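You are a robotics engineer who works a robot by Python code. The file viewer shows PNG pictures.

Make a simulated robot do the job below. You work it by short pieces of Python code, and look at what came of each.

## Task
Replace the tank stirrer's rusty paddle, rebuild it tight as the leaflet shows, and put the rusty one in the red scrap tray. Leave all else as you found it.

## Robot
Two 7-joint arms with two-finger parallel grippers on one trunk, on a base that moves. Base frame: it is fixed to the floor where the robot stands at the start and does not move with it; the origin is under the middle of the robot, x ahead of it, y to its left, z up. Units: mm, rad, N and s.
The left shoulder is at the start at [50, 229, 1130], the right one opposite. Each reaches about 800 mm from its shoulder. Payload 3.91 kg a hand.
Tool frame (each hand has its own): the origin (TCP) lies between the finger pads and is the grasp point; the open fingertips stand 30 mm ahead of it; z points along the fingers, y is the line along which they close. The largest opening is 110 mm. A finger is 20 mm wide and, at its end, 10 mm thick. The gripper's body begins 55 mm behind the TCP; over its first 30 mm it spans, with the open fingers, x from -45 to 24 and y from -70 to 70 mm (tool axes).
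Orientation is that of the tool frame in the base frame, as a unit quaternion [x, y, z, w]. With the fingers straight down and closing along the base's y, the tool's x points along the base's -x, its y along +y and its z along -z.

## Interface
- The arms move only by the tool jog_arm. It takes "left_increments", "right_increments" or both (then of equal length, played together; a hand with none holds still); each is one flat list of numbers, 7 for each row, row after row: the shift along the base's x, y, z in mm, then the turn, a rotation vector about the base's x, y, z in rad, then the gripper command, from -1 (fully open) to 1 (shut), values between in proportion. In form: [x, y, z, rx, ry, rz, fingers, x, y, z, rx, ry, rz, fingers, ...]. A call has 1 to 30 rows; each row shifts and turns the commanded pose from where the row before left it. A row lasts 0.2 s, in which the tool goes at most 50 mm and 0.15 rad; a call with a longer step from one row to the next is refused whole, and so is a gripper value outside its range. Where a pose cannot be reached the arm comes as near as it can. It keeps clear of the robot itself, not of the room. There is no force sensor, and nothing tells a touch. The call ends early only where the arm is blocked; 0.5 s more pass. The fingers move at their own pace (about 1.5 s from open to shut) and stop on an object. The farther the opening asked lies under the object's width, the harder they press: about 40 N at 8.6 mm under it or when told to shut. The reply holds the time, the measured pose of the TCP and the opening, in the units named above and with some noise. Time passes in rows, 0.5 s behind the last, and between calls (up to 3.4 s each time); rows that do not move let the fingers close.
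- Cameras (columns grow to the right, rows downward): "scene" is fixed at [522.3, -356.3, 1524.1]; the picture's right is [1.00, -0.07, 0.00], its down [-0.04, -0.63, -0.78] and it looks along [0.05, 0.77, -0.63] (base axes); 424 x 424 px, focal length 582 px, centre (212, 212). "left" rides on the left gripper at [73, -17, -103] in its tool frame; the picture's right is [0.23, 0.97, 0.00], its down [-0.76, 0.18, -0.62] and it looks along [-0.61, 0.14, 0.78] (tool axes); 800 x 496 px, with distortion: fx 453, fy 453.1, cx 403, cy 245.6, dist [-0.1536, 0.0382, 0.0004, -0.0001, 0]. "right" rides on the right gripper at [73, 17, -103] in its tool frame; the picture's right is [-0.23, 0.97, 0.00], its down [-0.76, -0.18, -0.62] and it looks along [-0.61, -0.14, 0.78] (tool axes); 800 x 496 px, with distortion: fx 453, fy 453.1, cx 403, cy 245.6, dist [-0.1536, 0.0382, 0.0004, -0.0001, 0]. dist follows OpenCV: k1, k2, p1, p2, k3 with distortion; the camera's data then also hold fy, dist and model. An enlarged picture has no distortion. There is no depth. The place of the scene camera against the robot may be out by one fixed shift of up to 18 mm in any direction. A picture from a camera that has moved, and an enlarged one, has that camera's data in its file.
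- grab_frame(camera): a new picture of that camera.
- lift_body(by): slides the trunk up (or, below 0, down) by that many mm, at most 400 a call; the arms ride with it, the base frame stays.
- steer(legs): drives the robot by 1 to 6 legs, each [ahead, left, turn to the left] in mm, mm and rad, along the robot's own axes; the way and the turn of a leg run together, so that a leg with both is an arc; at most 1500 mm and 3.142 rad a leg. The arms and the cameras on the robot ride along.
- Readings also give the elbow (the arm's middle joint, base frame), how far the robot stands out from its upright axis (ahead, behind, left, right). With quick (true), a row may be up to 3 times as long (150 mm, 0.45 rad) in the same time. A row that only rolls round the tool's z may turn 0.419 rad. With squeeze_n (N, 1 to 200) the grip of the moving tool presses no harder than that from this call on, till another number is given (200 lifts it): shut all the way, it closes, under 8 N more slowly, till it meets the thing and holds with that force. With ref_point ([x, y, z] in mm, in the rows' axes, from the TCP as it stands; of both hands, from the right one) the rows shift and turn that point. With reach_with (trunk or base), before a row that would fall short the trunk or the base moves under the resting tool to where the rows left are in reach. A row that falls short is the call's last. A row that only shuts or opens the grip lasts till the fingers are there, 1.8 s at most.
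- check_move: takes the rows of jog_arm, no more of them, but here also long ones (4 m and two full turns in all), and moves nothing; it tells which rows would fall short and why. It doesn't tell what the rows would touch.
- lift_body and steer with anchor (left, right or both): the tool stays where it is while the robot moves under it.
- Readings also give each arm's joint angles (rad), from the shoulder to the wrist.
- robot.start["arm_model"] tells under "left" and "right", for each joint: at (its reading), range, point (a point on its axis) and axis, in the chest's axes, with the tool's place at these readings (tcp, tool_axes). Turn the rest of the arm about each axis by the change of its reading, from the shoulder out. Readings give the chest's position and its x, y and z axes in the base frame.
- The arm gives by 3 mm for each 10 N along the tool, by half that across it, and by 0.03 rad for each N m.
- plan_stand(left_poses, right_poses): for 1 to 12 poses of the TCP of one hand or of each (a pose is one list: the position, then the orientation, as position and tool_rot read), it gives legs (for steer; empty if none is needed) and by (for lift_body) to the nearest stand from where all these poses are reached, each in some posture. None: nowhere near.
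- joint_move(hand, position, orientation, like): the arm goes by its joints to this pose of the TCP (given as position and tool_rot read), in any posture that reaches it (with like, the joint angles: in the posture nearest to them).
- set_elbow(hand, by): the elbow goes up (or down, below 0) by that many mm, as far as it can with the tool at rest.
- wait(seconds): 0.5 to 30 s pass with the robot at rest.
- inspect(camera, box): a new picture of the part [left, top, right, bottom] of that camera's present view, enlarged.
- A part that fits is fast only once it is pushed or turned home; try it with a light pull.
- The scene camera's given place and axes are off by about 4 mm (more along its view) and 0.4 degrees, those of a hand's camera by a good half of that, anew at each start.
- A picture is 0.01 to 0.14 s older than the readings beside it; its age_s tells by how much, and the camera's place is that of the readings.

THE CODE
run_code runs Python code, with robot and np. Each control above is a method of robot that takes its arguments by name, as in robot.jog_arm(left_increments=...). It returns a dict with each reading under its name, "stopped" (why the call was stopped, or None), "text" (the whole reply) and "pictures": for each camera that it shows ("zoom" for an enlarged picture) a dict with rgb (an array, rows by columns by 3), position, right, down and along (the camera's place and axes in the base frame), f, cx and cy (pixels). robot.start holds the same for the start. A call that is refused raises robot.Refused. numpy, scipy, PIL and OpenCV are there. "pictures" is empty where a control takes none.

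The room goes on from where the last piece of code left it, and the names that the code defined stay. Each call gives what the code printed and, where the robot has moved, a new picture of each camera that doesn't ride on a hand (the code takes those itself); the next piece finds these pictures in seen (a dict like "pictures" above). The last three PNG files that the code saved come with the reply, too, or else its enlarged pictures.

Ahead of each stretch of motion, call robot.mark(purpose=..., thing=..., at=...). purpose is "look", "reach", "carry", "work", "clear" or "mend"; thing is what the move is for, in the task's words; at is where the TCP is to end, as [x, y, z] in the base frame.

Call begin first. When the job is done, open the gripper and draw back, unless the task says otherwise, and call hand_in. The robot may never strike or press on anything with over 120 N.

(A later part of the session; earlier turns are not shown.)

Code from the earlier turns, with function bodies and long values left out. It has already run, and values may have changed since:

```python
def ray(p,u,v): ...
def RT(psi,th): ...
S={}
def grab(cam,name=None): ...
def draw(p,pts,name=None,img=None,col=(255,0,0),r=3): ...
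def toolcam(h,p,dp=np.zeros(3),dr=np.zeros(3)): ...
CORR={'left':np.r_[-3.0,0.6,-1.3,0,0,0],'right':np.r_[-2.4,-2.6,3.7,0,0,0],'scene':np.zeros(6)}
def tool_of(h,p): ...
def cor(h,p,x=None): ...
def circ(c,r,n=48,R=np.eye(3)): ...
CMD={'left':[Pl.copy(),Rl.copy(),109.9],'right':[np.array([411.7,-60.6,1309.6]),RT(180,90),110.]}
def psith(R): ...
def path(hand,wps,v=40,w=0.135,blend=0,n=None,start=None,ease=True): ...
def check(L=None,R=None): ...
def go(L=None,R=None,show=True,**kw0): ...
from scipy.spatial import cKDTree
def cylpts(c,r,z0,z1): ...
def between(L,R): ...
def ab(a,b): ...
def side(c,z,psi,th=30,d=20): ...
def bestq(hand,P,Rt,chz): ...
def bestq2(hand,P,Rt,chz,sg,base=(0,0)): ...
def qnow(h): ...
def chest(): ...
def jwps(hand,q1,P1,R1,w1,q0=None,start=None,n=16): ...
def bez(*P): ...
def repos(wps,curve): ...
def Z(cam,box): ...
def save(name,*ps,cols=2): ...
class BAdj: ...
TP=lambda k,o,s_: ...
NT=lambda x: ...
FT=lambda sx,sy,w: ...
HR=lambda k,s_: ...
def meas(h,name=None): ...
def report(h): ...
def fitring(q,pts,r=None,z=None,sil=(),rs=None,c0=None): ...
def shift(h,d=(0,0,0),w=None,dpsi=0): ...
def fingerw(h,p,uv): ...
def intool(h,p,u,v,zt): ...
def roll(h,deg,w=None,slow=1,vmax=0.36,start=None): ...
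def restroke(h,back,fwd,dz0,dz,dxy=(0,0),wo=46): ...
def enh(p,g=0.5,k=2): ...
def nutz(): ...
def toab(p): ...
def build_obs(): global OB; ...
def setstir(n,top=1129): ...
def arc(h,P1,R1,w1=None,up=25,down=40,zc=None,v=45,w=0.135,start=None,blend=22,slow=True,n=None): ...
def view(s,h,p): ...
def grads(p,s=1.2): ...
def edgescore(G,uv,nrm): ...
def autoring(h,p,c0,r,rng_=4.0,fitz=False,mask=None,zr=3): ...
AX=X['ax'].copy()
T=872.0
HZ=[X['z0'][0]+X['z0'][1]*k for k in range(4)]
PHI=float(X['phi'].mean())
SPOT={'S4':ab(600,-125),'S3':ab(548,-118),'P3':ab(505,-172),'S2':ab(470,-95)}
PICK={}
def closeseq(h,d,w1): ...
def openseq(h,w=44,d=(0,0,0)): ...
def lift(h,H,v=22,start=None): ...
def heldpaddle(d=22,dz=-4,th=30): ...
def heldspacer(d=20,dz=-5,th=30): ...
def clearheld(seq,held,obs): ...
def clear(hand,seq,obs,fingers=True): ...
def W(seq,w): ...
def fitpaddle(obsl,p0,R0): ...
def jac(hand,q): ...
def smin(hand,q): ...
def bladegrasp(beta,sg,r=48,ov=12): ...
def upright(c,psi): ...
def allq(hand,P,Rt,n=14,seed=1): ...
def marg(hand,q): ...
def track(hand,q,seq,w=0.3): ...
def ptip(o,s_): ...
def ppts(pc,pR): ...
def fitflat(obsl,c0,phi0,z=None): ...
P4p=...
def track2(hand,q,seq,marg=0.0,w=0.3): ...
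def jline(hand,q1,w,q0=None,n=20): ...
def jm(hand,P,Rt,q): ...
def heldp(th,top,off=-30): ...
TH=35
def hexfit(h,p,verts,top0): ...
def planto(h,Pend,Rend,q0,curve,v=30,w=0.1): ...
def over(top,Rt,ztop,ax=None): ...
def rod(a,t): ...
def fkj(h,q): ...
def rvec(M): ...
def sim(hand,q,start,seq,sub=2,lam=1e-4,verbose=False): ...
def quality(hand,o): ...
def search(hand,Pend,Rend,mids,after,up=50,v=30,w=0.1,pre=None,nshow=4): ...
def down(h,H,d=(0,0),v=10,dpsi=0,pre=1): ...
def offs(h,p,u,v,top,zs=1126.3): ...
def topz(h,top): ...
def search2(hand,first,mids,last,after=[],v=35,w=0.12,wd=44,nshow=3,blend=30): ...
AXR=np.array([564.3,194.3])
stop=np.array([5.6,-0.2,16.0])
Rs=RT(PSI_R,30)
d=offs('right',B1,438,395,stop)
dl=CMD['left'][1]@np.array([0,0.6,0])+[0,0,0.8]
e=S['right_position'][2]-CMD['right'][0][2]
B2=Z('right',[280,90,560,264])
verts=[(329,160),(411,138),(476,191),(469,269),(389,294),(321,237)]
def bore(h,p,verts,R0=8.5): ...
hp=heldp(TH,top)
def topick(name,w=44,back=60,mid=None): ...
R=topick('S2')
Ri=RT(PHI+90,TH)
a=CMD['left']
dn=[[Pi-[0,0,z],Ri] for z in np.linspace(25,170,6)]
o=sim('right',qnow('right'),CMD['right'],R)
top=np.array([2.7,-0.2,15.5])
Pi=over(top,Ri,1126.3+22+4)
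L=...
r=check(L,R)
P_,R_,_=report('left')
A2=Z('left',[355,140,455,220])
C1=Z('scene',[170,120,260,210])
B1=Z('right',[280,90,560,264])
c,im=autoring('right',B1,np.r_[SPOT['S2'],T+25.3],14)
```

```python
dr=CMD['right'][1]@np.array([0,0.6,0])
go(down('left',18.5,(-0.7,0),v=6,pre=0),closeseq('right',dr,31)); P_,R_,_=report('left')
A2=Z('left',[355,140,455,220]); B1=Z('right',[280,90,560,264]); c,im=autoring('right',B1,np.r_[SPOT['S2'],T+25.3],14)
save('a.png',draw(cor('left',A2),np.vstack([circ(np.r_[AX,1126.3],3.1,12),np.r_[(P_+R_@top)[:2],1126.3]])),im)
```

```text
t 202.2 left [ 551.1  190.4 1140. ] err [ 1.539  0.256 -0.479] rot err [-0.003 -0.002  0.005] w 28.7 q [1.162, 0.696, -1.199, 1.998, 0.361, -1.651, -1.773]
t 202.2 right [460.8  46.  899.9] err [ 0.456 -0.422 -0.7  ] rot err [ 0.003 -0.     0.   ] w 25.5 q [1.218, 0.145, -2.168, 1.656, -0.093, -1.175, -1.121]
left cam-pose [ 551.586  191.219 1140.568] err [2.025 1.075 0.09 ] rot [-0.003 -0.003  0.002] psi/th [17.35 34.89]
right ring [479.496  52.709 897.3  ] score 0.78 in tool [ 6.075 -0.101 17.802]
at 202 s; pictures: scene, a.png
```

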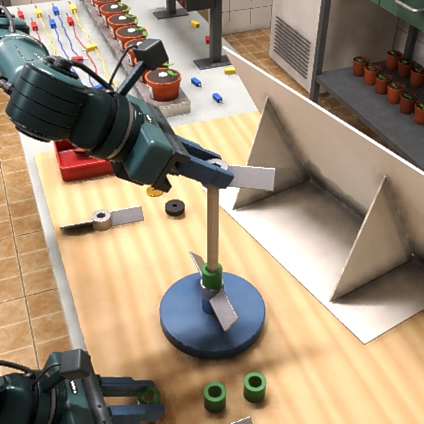

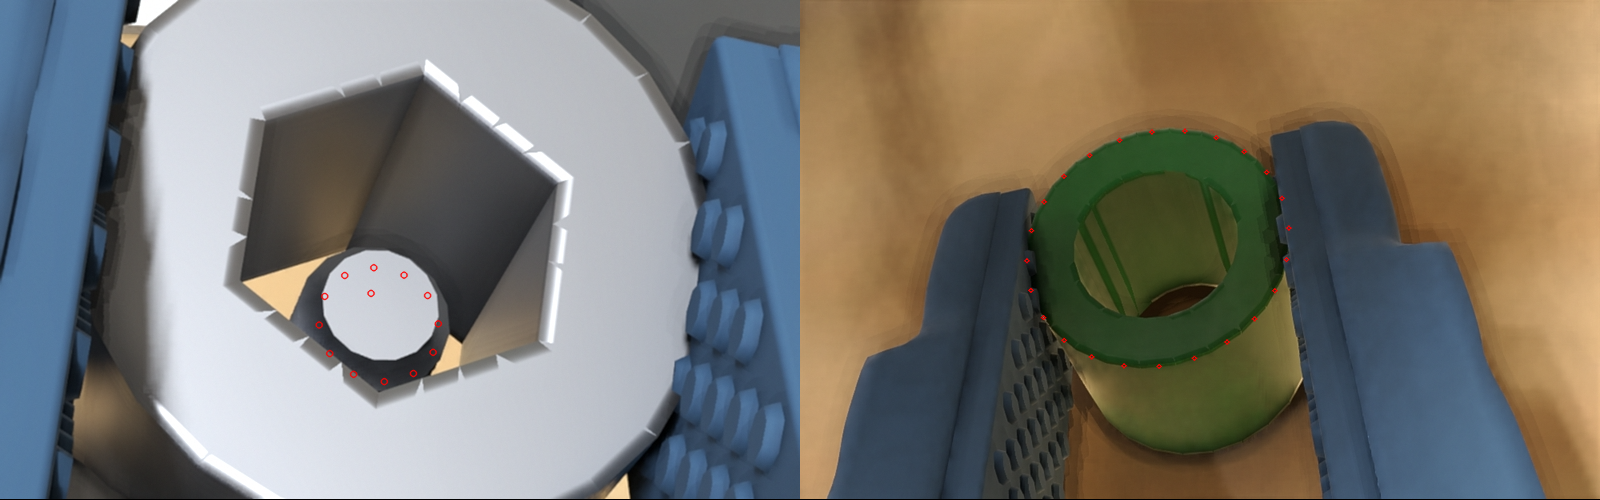

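```python
d=offs('left',A2,380,305,top)
robot.mark(purpose='work',thing='second paddle',at=over(top,Ri,HZ[1]+11).round().tolist())
go(down('left',20,d*0.9,v=5))
e=S['left_position'][2]-CMD['left'][0][2]; print('z err',e); assert e<3.5
go(down('left',topz('left',top)-(HZ[1]+10.6),v=20,pre=0)); report('left')
A3=Z('left',[300,110,510,270]); C2=Z('scene',[165,215,275,325]); save('a.png',A3,enh(C2,0.8))
```

```text
stud [ 564.78   194.932 1126.3  ] bore [ 565.143  195.641 1133.917] move by [-0.363 -0.709]
t 203.8 left [ 550.9  189.  1119.3] err [ 1.665 -0.506 -1.179] rot err [-0.003 -0.002  0.005] w 28.7 q [1.126, 0.698, -1.223, 1.991, 0.321, -1.621, -1.747]
z err -1.17872424386087
t 206.0 left [549.7 189.4 997.9] err [ 0.465 -0.106  0.082] rot err [-0.001 -0.004  0.001] w 28.7 q [0.958, 0.672, -1.374, 1.845, 0.098, -1.429, -1.588]
left cam-pose [551.157 189.285 999.252] err [ 1.923 -0.222  1.434] rot [-0.002 -0.003  0.003] psi/th [17.42 34.89]
at 206 s; pictures: scene, a.png
```

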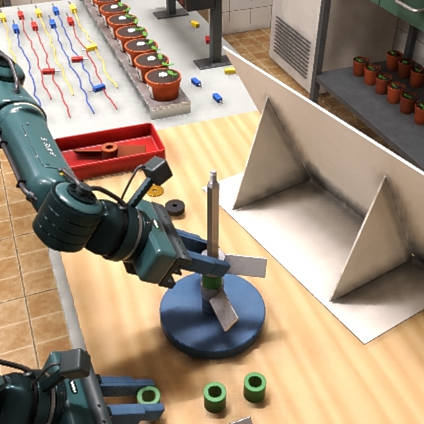

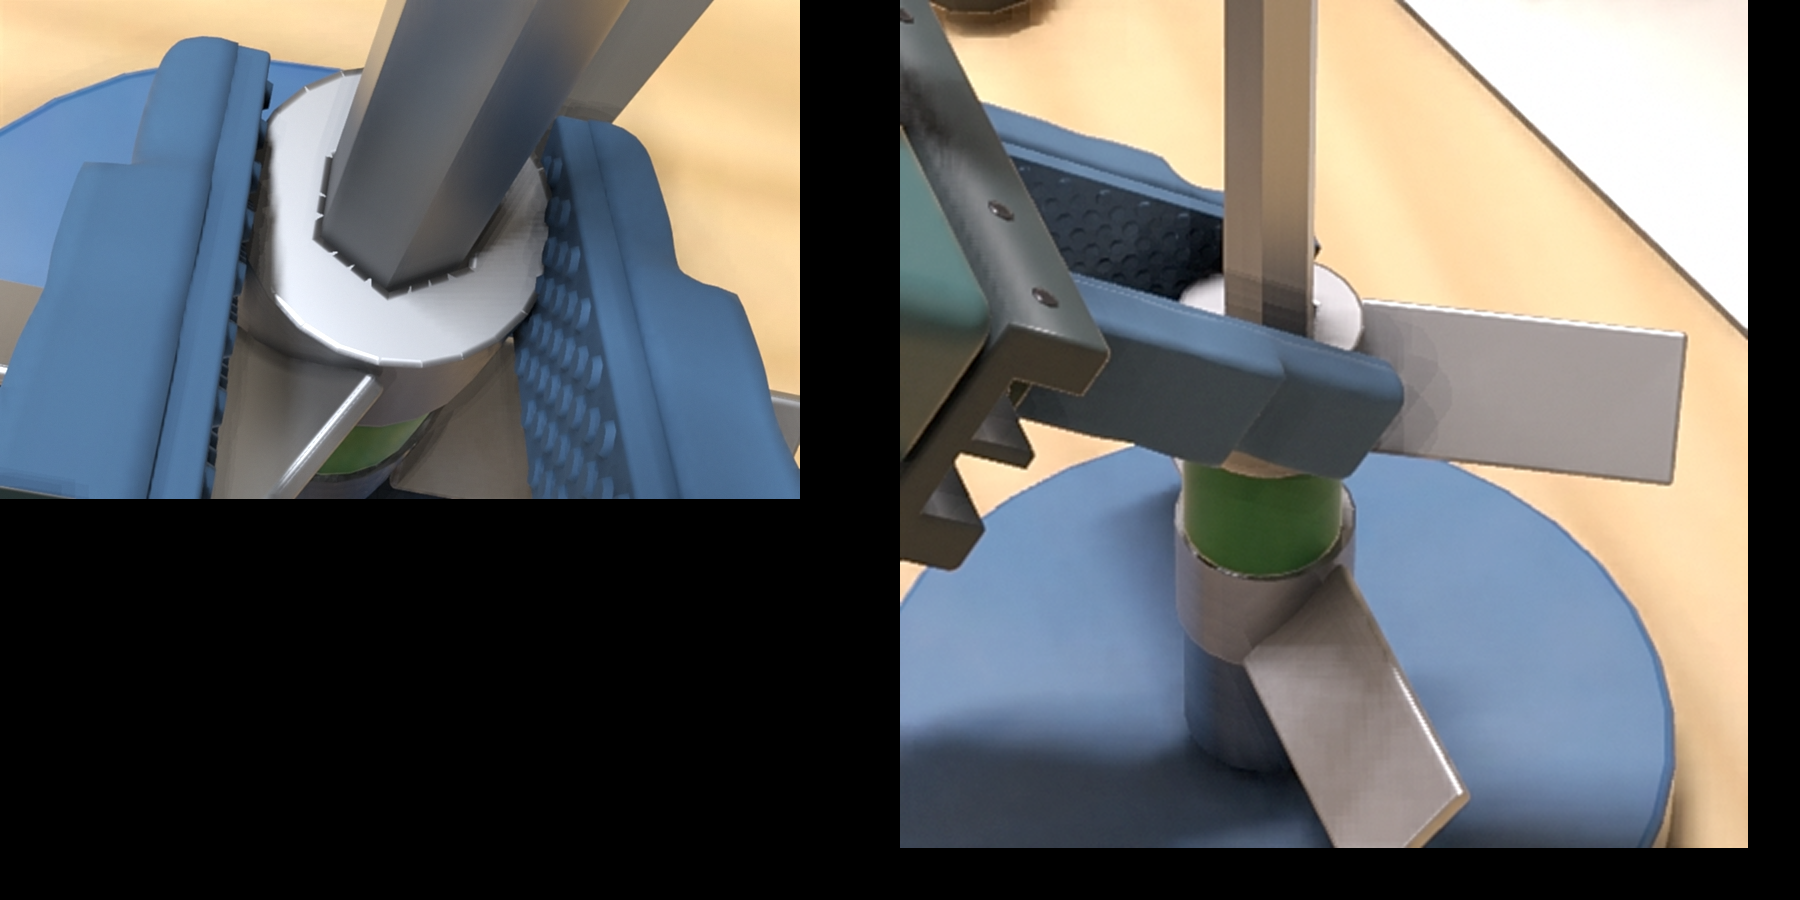

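```python
robot.mark(purpose='clear',thing='second paddle',at=CMD['left'][0].round().tolist())
go(openseq('left',42)[:2]); setstir(2,1126); OB.pop('S2')
Pg,Rg=side(P4p,T+17.2,P4p[2]+30,TH,20); Ppre=Pg-15*Rg[:,2]+[0,0,45]; a=CMD['left']
L=path('left',[(a[0]-50*a[1][:,2],a[1],44),(np.array([450,260,1030.]),RT(25,TH),44),(Ppre,Rg,44),(Pg+[0,0,6],Rg,44)],v=34,w=0.11,blend=25)+[[Pg+[0,0,2],Rg,44],[Pg,Rg,44]]
o=sim('left',qnow('left'),a,L); print(len(L),quality('left',o),o[-1].round(2))
stop=np.array([6.1,-0.15,17.5]); b=CMD['right']; AXR=np.array([563.5,193.9])
def tostud(stop,mid=(500,70,1080)):
    b=CMD['right']; Ph_=over(stop,Rs,1126.3+26+14,AXR)
    R=path('right',[(b[0]+[0,0,60],b[1],0),(np.array(mid,float),RT(35,30),0),(Ph_+[-25,-45,10],Rs,0),(Ph_,Rs,0)],v=36,blend=30)
    return R+[[Ph_-[0,0,z],Rs,0] for z in (3,9,15,21,25,27)]
R=[list(b)]*2+tostud(stop)
o=sim('right',qnow('right'),b,R); print(len(R),quality('right',o),o[-1].round(2))
clear('left',L,OB); clear('right',W(R,26)[2:-5],OB); clearheld(R[:-5],heldspacer(),{k:OB[k] for k in('stir','S3','P3')}); between(L,W(R,26)); r=check(L,R)
```

```text
t 206.8 left [549.9 187.7 998.1] err [ 0.665 -1.806  0.282] rot err [-0.002 -0.006 -0.009] w 42.7 q [0.956, 0.675, -1.377, 1.847, 0.096, -1.421, -1.59]
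14 (0.24, 0.12) [ 0.58  1.18 -1.46  2.05 -0.13 -1.46 -1.03]
20 (0.37, 0.15) [ 1.85 -0.03 -2.06  1.43  0.7  -0.44 -1.67]
left 14 {'stir': (5.5, 0), 'P4': (6.0, 11), 'table': (3.3, 13), 'minz': 875.3}
right 13 {'stir': (19.3, 12), 'S3': (51.5, 0), 'P3': (44.5, 0), 'minz': 893.3}
held {'stir': (15.3, 14), 'S3': (53.8, 0), 'P3': (53.3, 0)}
between hands 37.6 0
every row is in reach
at 207 s; pictures: scene
```

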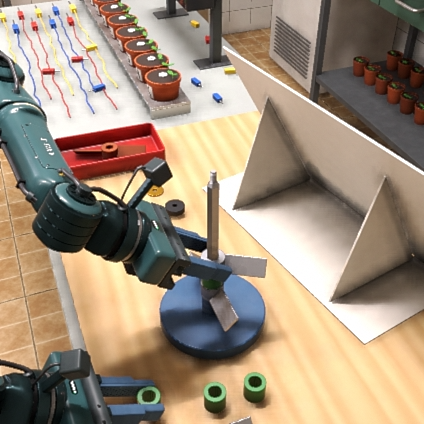

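```python
R=[list(b)]+R
robot.mark(purpose='carry',thing='second spacer',at=over(stop,Rs,HZ[1]+37,AXR).round().tolist())
go(L,R); report('left'); P_,R_,_=report('right')
A1=Z('left',[250,90,530,264]); c,im=autoring('left',A1,np.r_[P4p[:2],T+21.8],15.9)
def studpic(P_,R_,stop):
    B1=Z('right',[340,125,470,225]); return B1,draw(cor('right',B1),np.vstack([circ(np.r_[AX,1126.3],3.1,12),np.r_[(P_+R_@stop)[:2],1126.3],circ(P_+R_@stop,14,24)]))
B1,im2=studpic(P_,R_,stop); save('a.png',im,im2)
```

```text
t 211.3 left [381.6 396.2 901.2] err [ 2.586 -0.404  0.528] rot err [-0.002 -0.002 -0.002] w 43.7 q [0.555, 1.176, -1.426, 2.053, -0.131, -1.457, -1.049]
t 211.3 right [ 552.5  180.8 1143. ] err [1.236 0.381 0.233] rot err [-0.001  0.001 -0.006] w 25.5 q [1.85, -0.03, -2.058, 1.429, 0.716, -0.442, -1.679]
left cam-pose [380.922 396.7   901.664] err [1.908 0.096 0.992] rot [-0.001  0.001 -0.002] psi/th [42.46 35.09]
right cam-pose [ 551.905  179.546 1142.686] err [ 0.641 -0.873 -0.081] rot [ 0.001  0.001 -0.003] psi/th [47.11 30.01]
left ring [390.52  407.247 893.8  ] score 0.85 in tool [ 1.729 -1.303 16.14 ]
at 211 s; pictures: scene, a.png
```

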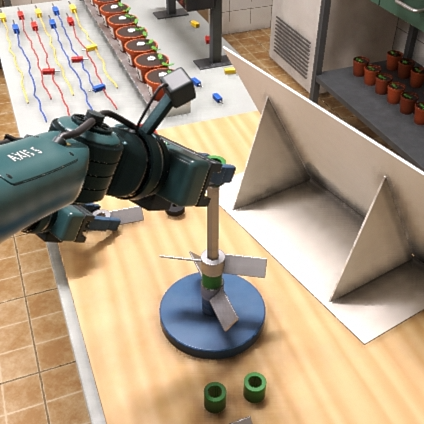

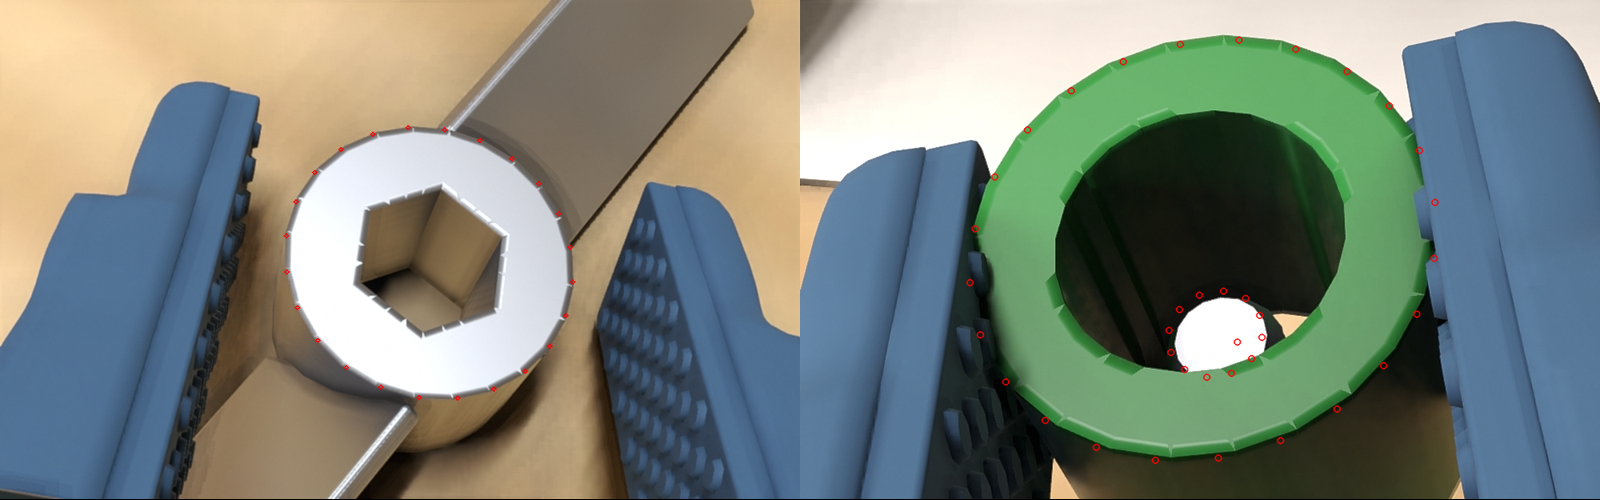

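```python
d=offs('right',B1,421,340,stop)
dl=CMD['left'][1]@np.array([-1.5,-1.3,0])
robot.mark(purpose='work',thing='second spacer',at=over(stop,Rs,HZ[1]+37,AXR).round().tolist())
go(closeseq('left',dl,32),down('right',22,d*0.9,v=6))
e=S['right_position'][2]-CMD['right'][0][2]; print('z err',e); assert e<4
go(R=down('right',topz('right',stop)-(HZ[1]+36.8),v=22,pre=0)); report('right')
B2=Z('right',[280,90,560,264]); A2=Z('left',[300,110,510,270]); save('a.png',B2,A2)
P3p=np.array([534.35,-9.07,18.0])
Pg,Rg=side(P3p,T+16.5,P3p[2]+30,TH,20); Ppre=Pg-15*Rg[:,2]+[0,0,45]; b=CMD['right']
R=path('right',[(b[0]-60*b[1][:,2],b[1],44),(Ppre+[-5,10,25],Rg,44),(Ppre,Rg,44),(Pg+[0,0,6],Rg,44)],v=36,blend=25)+[[Pg+[0,0,2],Rg,44],[Pg,Rg,44]]
o=sim('right',qnow('right'),b,R); print(len(R),quality('right',o),o[-1].round(2)); clear('right',R,OB)
```

```text
stud [ 563.675  193.919 1126.3  ] bore [ 564.183  192.988 1139.215] move by [-0.507  0.932]
t 213.0 left [378.6 396.  898.8] err [ 1.099 -0.979 -0.643] rot err [ 0.002 -0.    -0.002] w 28.6 q [0.548, 1.176, -1.429, 2.051, -0.141, -1.457, -1.042]
t 213.0 right [ 551.4  181.1 1120. ] err [ 0.593 -0.157 -0.767] rot err [ 0.     0.001 -0.003] w 25.5 q [1.782, -0.031, -2.049, 1.415, 0.634, -0.456, -1.655]
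z err -0.767245036914801
t 214.8 right [ 552.1  181.9 1020.7] err [ 1.293  0.643 -0.107] rot err [ 0.     0.001 -0.003] w 25.0 q [1.496, -0.049, -2.03, 1.281, 0.332, -0.456, -1.595]
right cam-pose [ 552.33   179.779 1019.016] err [ 1.523 -1.478 -1.791] rot [-0.002 -0.001 -0.004] psi/th [47.06 30.04]
12 (0.41, 0.17) [ 1.23  0.5  -1.99  1.53 -0.12 -0.3  -1.59]
right 12 {'pen': (14.0, 11), 'stir': (0.5, 0), 'S3': (35.4, 10), 'P3': (6.1, 10), 'minz': 874.6}
at 215 s; pictures: scene, a.png
```

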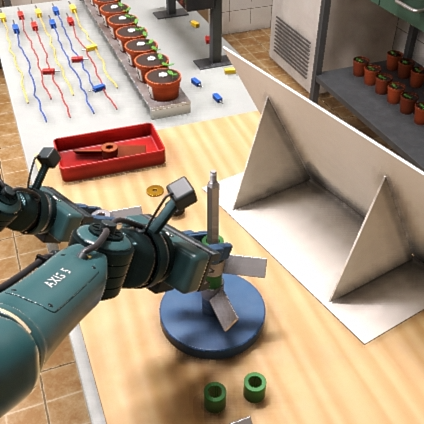

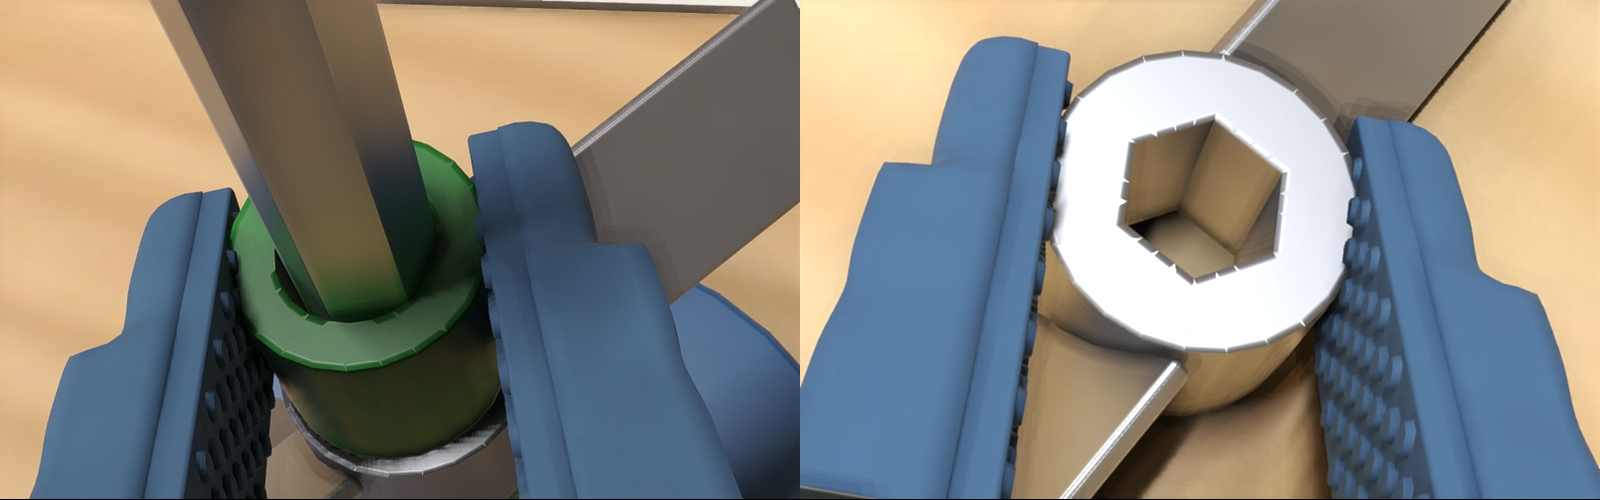

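```python
robot.mark(purpose='clear',thing='second spacer',at=CMD['right'][0].round().tolist())
go(R=openseq('right',42)[:2]); b=CMD['right']; OB['stir']=np.vstack([OB['stir'],cylpts(AX,14,992,1018)])
R=path('right',[(b[0]-60*b[1][:,2],b[1],44),(Ppre+[-5,10,25],Rg,44),(Ppre,Rg,44),(Pg+[0,0,6],Rg,44)],v=36,blend=25)+[[Pg+[0,0,2],Rg,44],[Pg,Rg,44]]
o=sim('right',qnow('right'),b,R); clear('right',R,OB); r=check(R=R); assert 'every row' in r['text']
Ri=RT(PHI+150,TH); tp=np.array([4,0,16.4]); Pi=over(tp,Ri,1152)
for mid in ((np.array([540,40,1080.]),RT(62,TH)),(np.array([540,40,1050.]),RT(80,25)),(np.array([540,60,1130.]),RT(50,TH))):
    R2=path('right',[(Pg+[0,0,55],Rg,0),(mid[0],mid[1],0),(Pi+[-8,-50,22],Ri,0),(Pi,Ri,0)],v=32,blend=30,start=[Pg,Rg,0])
    o2=sim('right',o[-1],[Pg,Rg],R2+[[Pi-[0,0,z],Ri] for z in np.linspace(0,115,6)]); print(quality('right',o2),o2[len(R2)-1].round(2),o2[-1].round(2))
robot.mark(purpose='reach',thing='third paddle',at=Pg.round().tolist())
go(R=R); report('right')
B1=Z('right',[280,90,560,264]); c,im=autoring('right',B1,np.r_[P3p[:2],T+21.3],15.9); save('a.png',im,grab('right'))
```

```text
t 215.8 right [ 552.2  181.7 1020.7] err [ 1.393  0.443 -0.107] rot err [-0.001  0.001  0.004] w 42.3 q [1.497, -0.047, -2.032, 1.279, 0.332, -0.443, -1.599]
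right 12 {'pen': (14.0, 11), 'stir': (7.5, 0), 'S3': (35.4, 10), 'P3': (6.1, 10), 'minz': 874.6}
every row is in reach
(0.19, 0.12) [ 1.98 -0.14 -2.37  1.1   0.38  0.45 -1.37] [ 1.69 -0.15 -2.34  0.99  0.34  0.36 -1.55]
(0.3, 0.17) [ 1.92 -0.09 -2.25  1.1   0.07  0.43 -1.18] [ 1.63 -0.1  -2.22  0.99  0.02  0.35 -1.35]
(0.09, 0.21) [ 2.02 -0.19 -2.47  1.1   0.6   0.48 -1.5 ] [ 1.72 -0.19 -2.44  0.99  0.57  0.39 -1.69]
t 218.7 right [525.2 -21.9 900.7] err [ 1.812 -0.655  0.728] rot err [ 0.002  0.001 -0.003] w 43.9 q [1.234, 0.499, -2.0, 1.532, -0.12, -0.3, -1.571]
right cam-pose [524.472 -22.179 899.477] err [ 1.084 -0.934 -0.494] rot [ 0.002  0.001 -0.003] psi/th [47.85 34.97]
right ring [533.952  -8.17  893.3  ] score 0.85 in tool [ 4.534 -2.36  17.267]
at 219 s; pictures: scene, a.png
```

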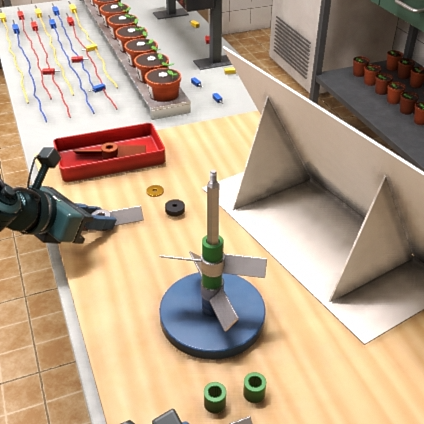

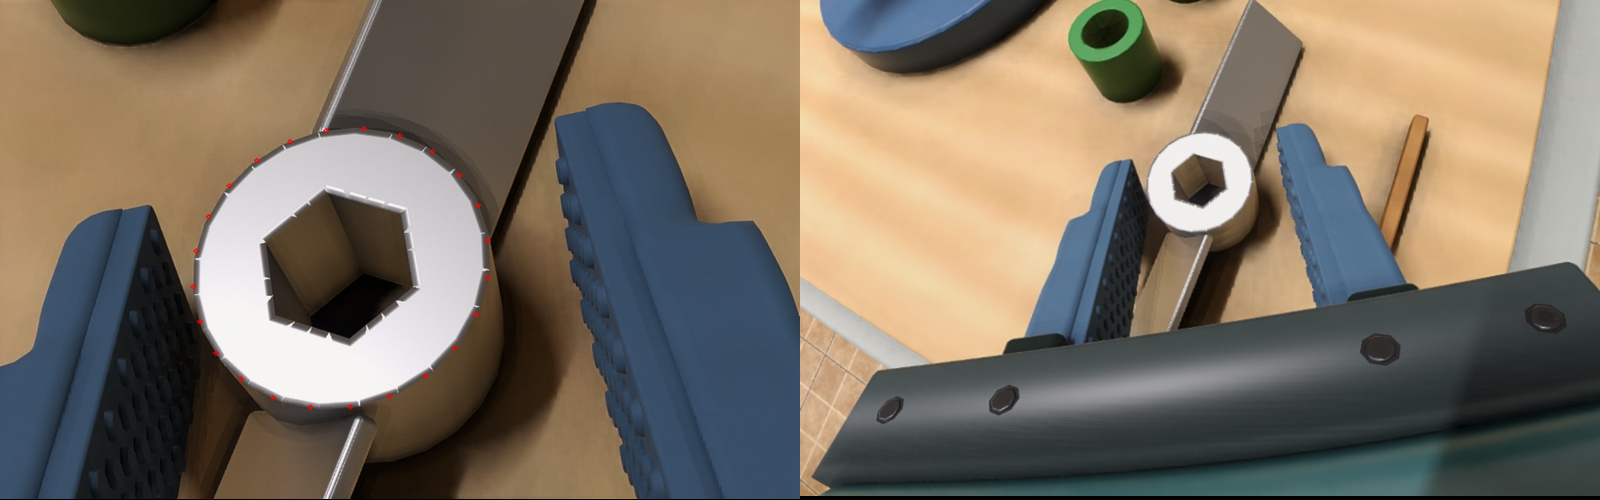

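```python
d=CMD['right'][1]@np.array([0,-2.3,0])
go(R=closeseq('right',d,32)); report('right')
B2=Z('right',[340,125,470,225]); save('a.png',B2)
```

```text
t 219.9 right [522.4 -20.1 899.6] err [ 0.722 -0.394 -0.372] rot err [ 0.     0.    -0.004] w 28.6 q [1.232, 0.496, -2.0, 1.538, -0.12, -0.311, -1.571]
right cam-pose [524.376 -20.552 899.114] err [ 2.698 -0.846 -0.857] rot [ 0.002 -0.    -0.004] psi/th [47.79 34.91]
at 220 s; pictures: scene, a.png
```

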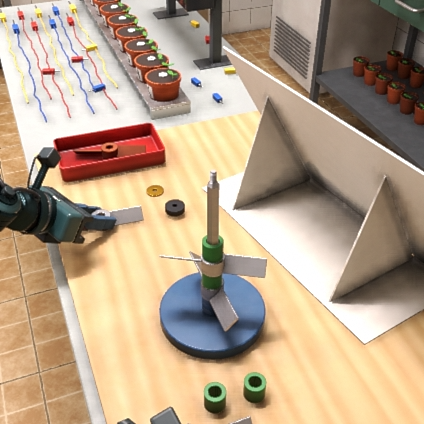

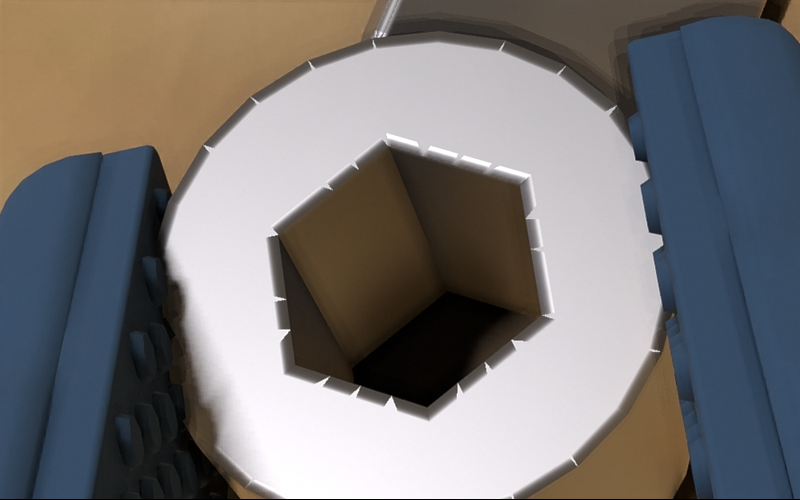

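```python
rtop=bore('right',B2,[(387,146),(521,184),(541,316),(426,407),(295,364),(278,235)]); hpr=heldp(TH,rtop); OB.pop('P3')
Pi=over(rtop,Ri,1126.3+22+4,AXR); b=CMD['right']; best=[]
for mid in ((540,40,1050,80,25),(540,40,1050,85,22),(535,35,1040,78,20),(540,45,1080,80,28)):
    R=path('right',[(b[0]+[0,0,50],b[1],0),(np.array(mid[:3],float),RT(*mid[3:]),0),(Pi+[-10,-75,24],Ri,0),(Pi+[0,0,14],Ri,0)],v=32,w=0.11,blend=28)+[[Pi+[0,0,5],Ri,0],[Pi,Ri,0]]
    o2=sim('right',qnow('right'),b,R+[[Pi-[0,0,z],Ri] for z in np.linspace(0,115,6)]); print(len(R),quality('right',o2),o2[len(R)-1].round(2),o2[-1].round(2)); clearheld(R[:-2],hpr,{k:OB[k] for k in('stir','S3','S4','board','pen')}); best.append(R)
R=best[0]; clear('right',W(R,29),OB); r=check(R=R); assert 'every row' in r['text']
robot.mark(purpose='carry',thing='third paddle',at=over(rtop,Ri,HZ[2]+11).round().tolist())
```

```text
at -6: [ 4.351 -0.007 16.719] r 8.54 blade - heading -30.04
17 (0.31, 0.14) [ 1.92 -0.08 -2.24  1.11  0.05  0.43 -1.16] [ 1.63 -0.1  -2.21  1.   -0.    0.35 -1.33]
held {'stir': (19.7, 13), 'S3': (29.6, 0), 'S4': (31.4, 0), 'board': (113.5, 14), 'pen': (41.9, 0)}
18 (0.31, 0.14) [ 1.9  -0.07 -2.21  1.11 -0.02  0.42 -1.12] [ 1.62 -0.09 -2.19  1.   -0.07  0.35 -1.29]
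held {'stir': (19.7, 14), 'S3': (29.6, 0), 'S4': (31.4, 0), 'board': (113.5, 15), 'pen': (41.9, 0)}
17 (0.32, 0.14) [ 1.9  -0.07 -2.21  1.11 -0.03  0.42 -1.11] [ 1.62 -0.09 -2.18  1.   -0.08  0.35 -1.28]
held {'stir': (19.7, 13), 'S3': (29.7, 0), 'S4': (31.5, 0), 'board': (113.5, 14), 'pen': (41.9, 0)}
16 (0.3, 0.14) [ 1.93 -0.09 -2.27  1.11  0.13  0.43 -1.21] [ 1.64 -0.11 -2.24  1.    0.08  0.35 -1.38]
held {'stir': (19.7, 12), 'S3': (29.7, 0), 'S4': (31.5, 0), 'board': (113.5, 13), 'pen': (41.9, 0)}
right 17 {'pen': (30.8, 0), 'stir': (12.6, 16), 'S3': (36.3, 0), 'minz': 889.8}
every row is in reach
at 220 s; pictures: scene
```

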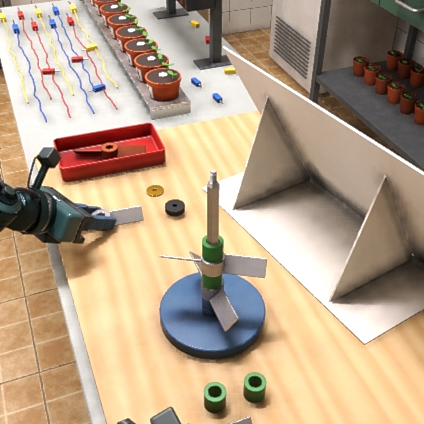

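```python
import inspect as _i
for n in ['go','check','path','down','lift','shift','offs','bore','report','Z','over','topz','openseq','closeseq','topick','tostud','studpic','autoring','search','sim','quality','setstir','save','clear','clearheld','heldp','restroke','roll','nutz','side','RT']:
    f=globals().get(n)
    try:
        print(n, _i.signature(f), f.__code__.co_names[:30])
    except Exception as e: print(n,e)
print(CMD)
print(len(R), R[0], R[-1])
print(Pi, Ri, rtop, hpr if np.ndim(hpr)<2 else np.shape(hpr))
print(OB)
```

```text
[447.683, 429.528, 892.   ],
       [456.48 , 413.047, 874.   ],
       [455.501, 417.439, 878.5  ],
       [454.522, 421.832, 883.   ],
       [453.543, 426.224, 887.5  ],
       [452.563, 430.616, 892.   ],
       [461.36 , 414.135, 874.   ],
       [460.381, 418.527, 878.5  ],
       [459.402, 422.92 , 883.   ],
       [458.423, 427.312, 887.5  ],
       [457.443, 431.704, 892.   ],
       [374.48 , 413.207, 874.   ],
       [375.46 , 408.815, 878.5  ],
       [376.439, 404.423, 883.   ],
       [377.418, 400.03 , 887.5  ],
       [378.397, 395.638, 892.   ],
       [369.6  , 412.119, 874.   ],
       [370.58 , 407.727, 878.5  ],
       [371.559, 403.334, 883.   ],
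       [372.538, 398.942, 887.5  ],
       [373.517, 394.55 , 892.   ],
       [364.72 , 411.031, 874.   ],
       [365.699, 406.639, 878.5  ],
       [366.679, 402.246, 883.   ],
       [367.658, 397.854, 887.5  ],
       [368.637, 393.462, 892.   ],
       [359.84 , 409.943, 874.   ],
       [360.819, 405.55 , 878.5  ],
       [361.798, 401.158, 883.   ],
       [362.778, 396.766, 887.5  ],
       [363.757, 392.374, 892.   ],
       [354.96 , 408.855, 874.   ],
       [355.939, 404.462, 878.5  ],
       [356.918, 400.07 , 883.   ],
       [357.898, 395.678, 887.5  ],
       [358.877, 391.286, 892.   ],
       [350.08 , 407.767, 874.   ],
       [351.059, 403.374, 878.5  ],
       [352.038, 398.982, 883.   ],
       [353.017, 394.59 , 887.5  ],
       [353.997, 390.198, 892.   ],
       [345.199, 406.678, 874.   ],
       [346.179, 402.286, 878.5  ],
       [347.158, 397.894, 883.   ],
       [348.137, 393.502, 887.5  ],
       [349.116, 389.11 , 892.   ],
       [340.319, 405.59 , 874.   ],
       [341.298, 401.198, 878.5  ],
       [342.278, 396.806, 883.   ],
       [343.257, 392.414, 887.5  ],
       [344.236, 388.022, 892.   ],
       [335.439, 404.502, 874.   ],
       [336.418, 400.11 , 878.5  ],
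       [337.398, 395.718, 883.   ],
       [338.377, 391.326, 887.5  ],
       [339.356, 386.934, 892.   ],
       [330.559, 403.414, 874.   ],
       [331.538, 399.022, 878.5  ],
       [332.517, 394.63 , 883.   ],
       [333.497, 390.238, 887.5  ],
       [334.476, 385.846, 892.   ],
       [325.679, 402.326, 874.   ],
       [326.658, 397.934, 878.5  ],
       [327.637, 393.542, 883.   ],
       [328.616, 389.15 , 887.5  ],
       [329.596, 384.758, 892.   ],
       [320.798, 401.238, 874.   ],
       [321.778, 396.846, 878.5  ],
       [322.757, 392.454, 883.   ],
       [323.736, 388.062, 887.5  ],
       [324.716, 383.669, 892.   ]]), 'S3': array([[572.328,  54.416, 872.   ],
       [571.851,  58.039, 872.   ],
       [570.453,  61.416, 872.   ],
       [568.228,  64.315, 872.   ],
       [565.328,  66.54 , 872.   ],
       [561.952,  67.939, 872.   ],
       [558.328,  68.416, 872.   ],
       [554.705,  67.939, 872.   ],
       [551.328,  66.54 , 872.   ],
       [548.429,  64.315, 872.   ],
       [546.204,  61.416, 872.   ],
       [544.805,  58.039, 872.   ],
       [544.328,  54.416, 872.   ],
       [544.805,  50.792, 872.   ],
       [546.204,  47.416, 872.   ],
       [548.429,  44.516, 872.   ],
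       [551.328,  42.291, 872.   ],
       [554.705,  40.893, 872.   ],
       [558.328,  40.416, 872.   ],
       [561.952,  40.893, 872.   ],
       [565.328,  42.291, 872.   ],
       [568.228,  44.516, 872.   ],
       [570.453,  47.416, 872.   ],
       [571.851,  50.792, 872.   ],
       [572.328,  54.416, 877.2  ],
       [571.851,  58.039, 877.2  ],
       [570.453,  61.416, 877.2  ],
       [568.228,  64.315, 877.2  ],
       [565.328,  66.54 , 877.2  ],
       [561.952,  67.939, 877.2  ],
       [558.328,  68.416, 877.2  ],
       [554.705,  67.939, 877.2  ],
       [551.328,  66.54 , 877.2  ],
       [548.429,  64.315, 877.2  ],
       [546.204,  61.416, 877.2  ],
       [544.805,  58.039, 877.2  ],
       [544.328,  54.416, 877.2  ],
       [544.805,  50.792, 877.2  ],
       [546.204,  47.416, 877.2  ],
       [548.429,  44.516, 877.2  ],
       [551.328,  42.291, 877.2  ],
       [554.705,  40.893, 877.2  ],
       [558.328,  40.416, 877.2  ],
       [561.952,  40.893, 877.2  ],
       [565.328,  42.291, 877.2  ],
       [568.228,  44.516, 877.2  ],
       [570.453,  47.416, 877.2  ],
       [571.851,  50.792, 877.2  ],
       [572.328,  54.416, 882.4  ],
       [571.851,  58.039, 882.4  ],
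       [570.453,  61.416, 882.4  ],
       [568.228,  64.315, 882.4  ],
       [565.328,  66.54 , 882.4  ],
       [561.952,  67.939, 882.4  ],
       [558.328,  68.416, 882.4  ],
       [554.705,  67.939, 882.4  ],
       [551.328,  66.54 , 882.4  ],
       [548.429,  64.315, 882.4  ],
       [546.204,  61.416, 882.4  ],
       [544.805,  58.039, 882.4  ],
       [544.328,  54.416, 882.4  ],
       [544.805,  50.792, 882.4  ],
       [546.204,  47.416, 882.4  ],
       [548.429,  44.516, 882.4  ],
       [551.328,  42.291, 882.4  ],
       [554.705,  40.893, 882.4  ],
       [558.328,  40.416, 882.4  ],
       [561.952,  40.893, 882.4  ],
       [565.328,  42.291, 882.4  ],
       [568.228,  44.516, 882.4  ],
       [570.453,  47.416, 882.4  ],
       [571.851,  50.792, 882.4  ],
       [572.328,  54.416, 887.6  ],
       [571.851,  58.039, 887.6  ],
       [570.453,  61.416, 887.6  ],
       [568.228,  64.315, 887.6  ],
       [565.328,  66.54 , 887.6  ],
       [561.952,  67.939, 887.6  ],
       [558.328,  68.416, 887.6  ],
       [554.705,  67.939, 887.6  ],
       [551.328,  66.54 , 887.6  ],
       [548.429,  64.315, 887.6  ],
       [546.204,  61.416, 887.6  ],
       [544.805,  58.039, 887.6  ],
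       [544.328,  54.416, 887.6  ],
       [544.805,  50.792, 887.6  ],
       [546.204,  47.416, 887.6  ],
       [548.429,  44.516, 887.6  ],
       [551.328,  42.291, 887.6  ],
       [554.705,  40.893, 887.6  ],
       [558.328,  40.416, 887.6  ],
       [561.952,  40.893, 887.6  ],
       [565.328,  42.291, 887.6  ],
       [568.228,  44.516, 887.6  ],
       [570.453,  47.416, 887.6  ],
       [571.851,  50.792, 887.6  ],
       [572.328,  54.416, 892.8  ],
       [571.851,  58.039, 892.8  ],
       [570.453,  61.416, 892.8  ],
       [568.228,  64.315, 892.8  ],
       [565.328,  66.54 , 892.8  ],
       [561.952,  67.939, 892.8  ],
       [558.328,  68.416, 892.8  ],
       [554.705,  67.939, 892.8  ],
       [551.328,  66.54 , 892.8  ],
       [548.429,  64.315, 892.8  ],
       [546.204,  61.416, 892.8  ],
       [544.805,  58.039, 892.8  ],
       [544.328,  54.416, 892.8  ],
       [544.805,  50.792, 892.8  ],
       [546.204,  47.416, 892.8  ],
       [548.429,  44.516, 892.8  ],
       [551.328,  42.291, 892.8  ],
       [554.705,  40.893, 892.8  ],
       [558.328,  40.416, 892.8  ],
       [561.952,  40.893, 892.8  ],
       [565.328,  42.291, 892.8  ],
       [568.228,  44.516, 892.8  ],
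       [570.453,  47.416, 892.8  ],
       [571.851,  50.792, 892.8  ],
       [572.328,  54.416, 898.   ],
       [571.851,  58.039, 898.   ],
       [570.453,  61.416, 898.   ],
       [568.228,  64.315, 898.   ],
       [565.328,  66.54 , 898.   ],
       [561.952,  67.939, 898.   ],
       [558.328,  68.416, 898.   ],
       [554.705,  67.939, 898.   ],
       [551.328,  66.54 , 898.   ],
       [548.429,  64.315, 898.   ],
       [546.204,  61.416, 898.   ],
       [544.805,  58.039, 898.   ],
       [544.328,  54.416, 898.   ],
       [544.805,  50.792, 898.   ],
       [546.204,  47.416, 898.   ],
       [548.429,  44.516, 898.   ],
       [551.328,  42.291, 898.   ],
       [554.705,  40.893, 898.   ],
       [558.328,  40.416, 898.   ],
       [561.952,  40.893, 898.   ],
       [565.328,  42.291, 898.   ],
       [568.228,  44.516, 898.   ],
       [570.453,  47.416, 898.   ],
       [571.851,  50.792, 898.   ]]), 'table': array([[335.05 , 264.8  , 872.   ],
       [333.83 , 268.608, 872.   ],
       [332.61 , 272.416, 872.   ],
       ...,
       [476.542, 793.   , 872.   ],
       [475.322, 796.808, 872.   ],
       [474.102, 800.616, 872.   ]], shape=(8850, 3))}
at 220 s; pictures: none, as the robot has not moved
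```

```python
import inspect as _i
robot.mark(purpose="carry", thing="third paddle", at=[float(x) for x in over(rtop,Ri,HZ[2]+10.6,AXR)])
go(R=R)
P_,R_,p_=report('right')
print(S['right_joint angles'], S['right_width'])
zs=Z('scene',[170,120,260,210])
zh=studpic(P_,R_,rtop)
print(type(zh))
save('a.png',zs,zh if not isinstance(zh,tuple) else zh[0])
```

```text
t 223.6 right [ 559.8  178.3 1158.8] err [-0.138  0.194  0.474] rot err [ 0.005 -0.001 -0.003] w 28.6 q [1.918, -0.08, -2.243, 1.112, 0.072, 0.417, -1.178]
right cam-pose [ 560.55   177.234 1158.722] err [ 0.612 -0.872  0.396] rot [ 0.003 -0.003 -0.002] psi/th [77.15 34.81]
[1.918, -0.08, -2.243, 1.112, 0.072, 0.417, -1.178] 28.6
<class 'tuple'>
at 224 s; pictures: scene, a.png
```

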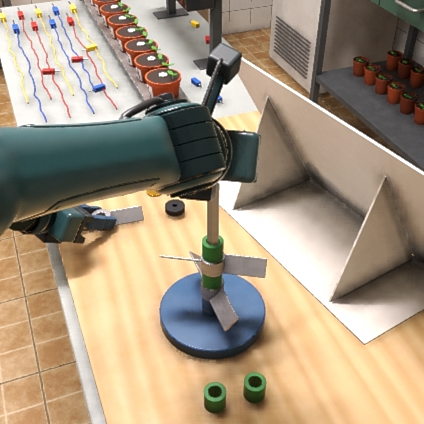

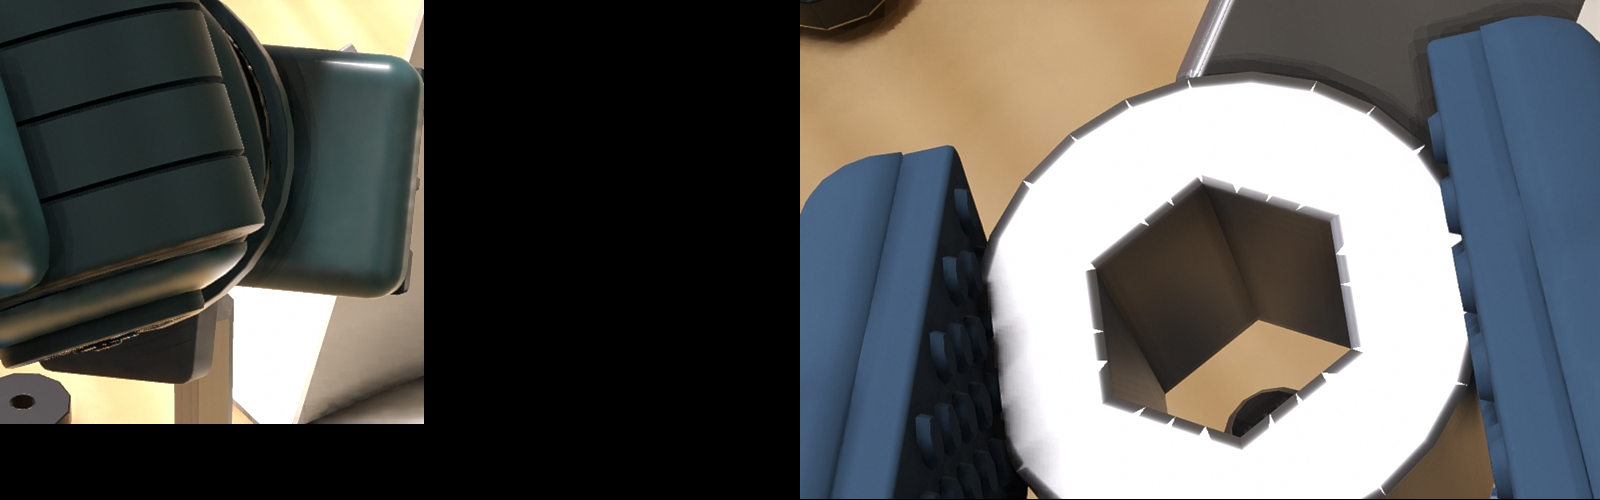

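```python
print([type(x) for x in zh])
zb=Z('right',[330,115,480,235])
im=draw(cor('right',zb),np.vstack([circ(np.r_[AX,1126.3],3.15),circ(np.r_[AX,1125.5],4)]),r=1)
save('a.png',im,zh[1])
print(zb['rgb'].shape)
```

```text
[<class 'dict'>, <class 'numpy.ndarray'>]
(499, 800, 3)
at 224 s; pictures: a.png
```

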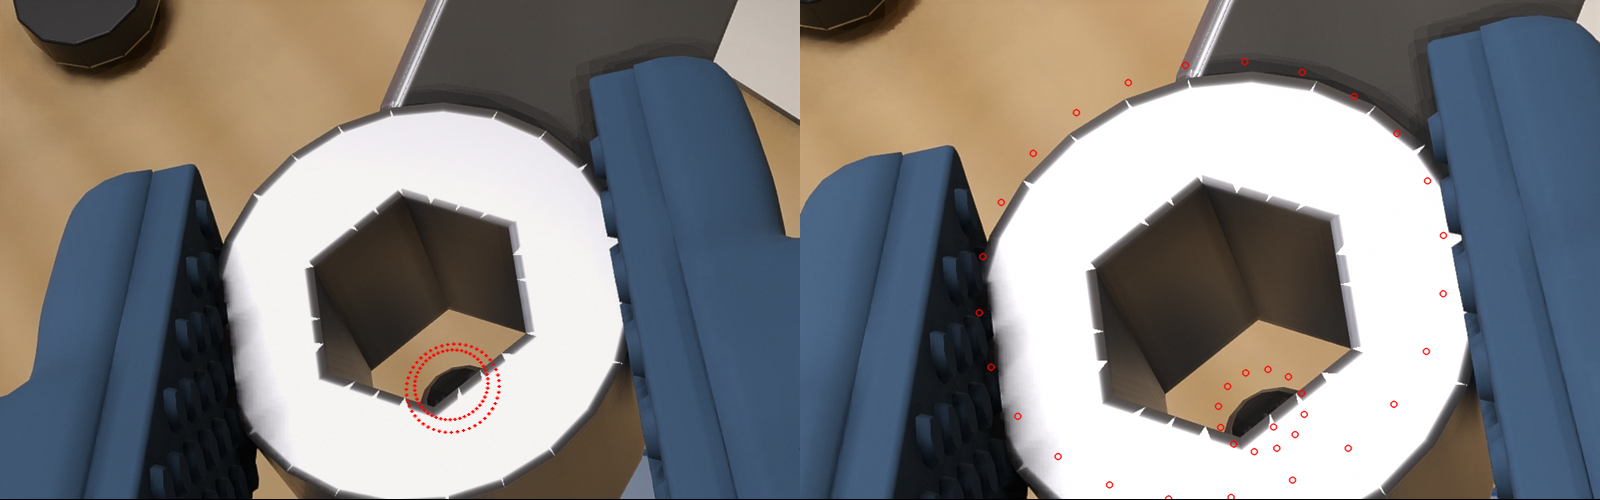

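```python
zb=Z('right',[340,125,470,225])
print(zb['rgb'].shape)
save('a.png',zb)
print(offs('right',zb,470,425,rtop))
zz=Z('right',[385,180,435,220]); 
save('b.png',zz)
```

```text
(499, 800, 3)
stud [ 564.006  193.228 1126.3  ] bore [ 564.163  193.036 1152.749] move by [-0.158  0.192]
[-0.158  0.192]
at 224 s; pictures: a.png, b.png
```

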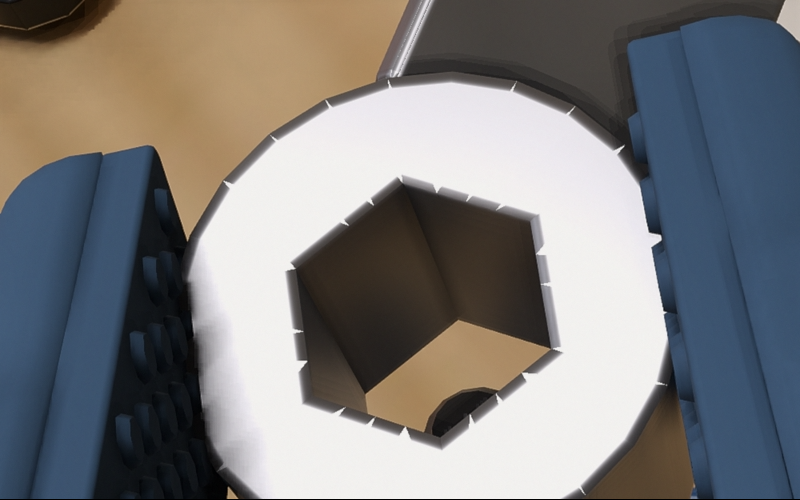

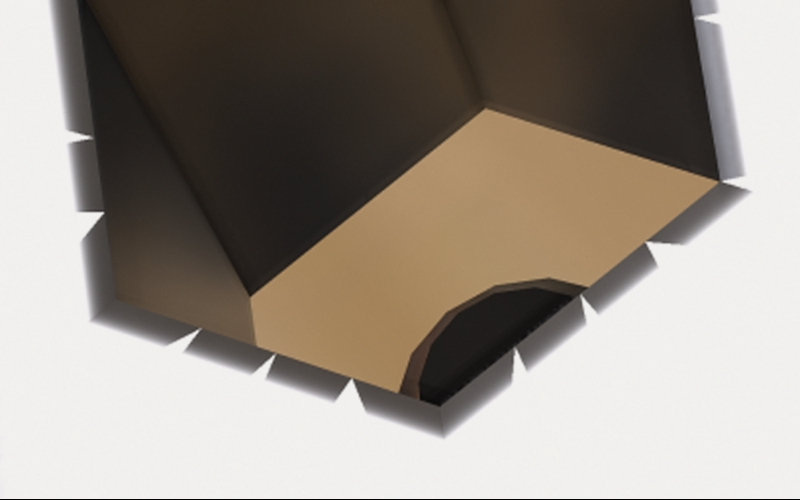

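```python
go(R=down('right',18.5,(0,0)))
zb=Z('right',[340,125,470,225])
P_,R_,p_=report('right')
save('a.png',zb)
```

```text
t 224.9 right [ 560.3  178.3 1139.9] err [0.362 0.194 0.074] rot err [ 0.003 -0.002 -0.004] w 28.6 q [1.873, -0.077, -2.236, 1.107, 0.056, 0.396, -1.203]
right cam-pose [ 561.5    177.686 1138.622] err [ 1.563 -0.419 -1.204] rot [ 0.005 -0.003 -0.001] psi/th [77.21 34.69]
at 225 s; pictures: scene, a.png
```

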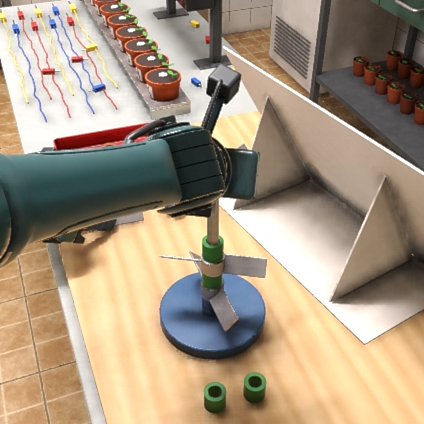

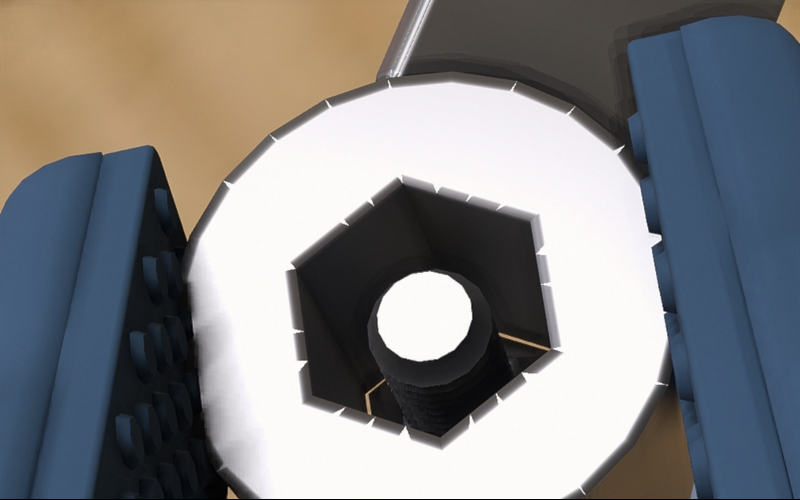

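```python
d=offs('right',zb,425,315,rtop)
try:
    print(bore('right',zb,[(404,186),(533,222),(553,349),(440,437),(311,397),(298,268)]))
except Exception as e: print(e)
print(topz('right',rtop))
```

```text
stud [ 565.107  193.593 1126.3  ] bore [ 565.097  193.506 1132.684] move by [0.01  0.087]
at -6: [ 2.962  0.581 14.824] r 8.22 blade - heading -30.33
[ 2.962  0.581 14.824]
1133.8
at 225 s; pictures: none, as the robot has not moved
```

```python
go(R=down('right',20,(0,0)))
P_,R_,p_=report('right')
zb=Z('right',[340,125,470,225])
save('a.png',zb)
print(topz('right',rtop))
```

```text
t 226.4 right [ 560.2  178.5 1118.6] err [ 0.262  0.394 -1.226] rot err [ 0.003 -0.002 -0.004] w 28.6 q [1.822, -0.08, -2.231, 1.091, 0.04, 0.379, -1.225]
right cam-pose [ 561.099  178.474 1118.079] err [ 1.161  0.368 -1.747] rot [ 0.004 -0.002 -0.003] psi/th [77.08 34.76]
1113.8
at 226 s; pictures: scene, a.png
```

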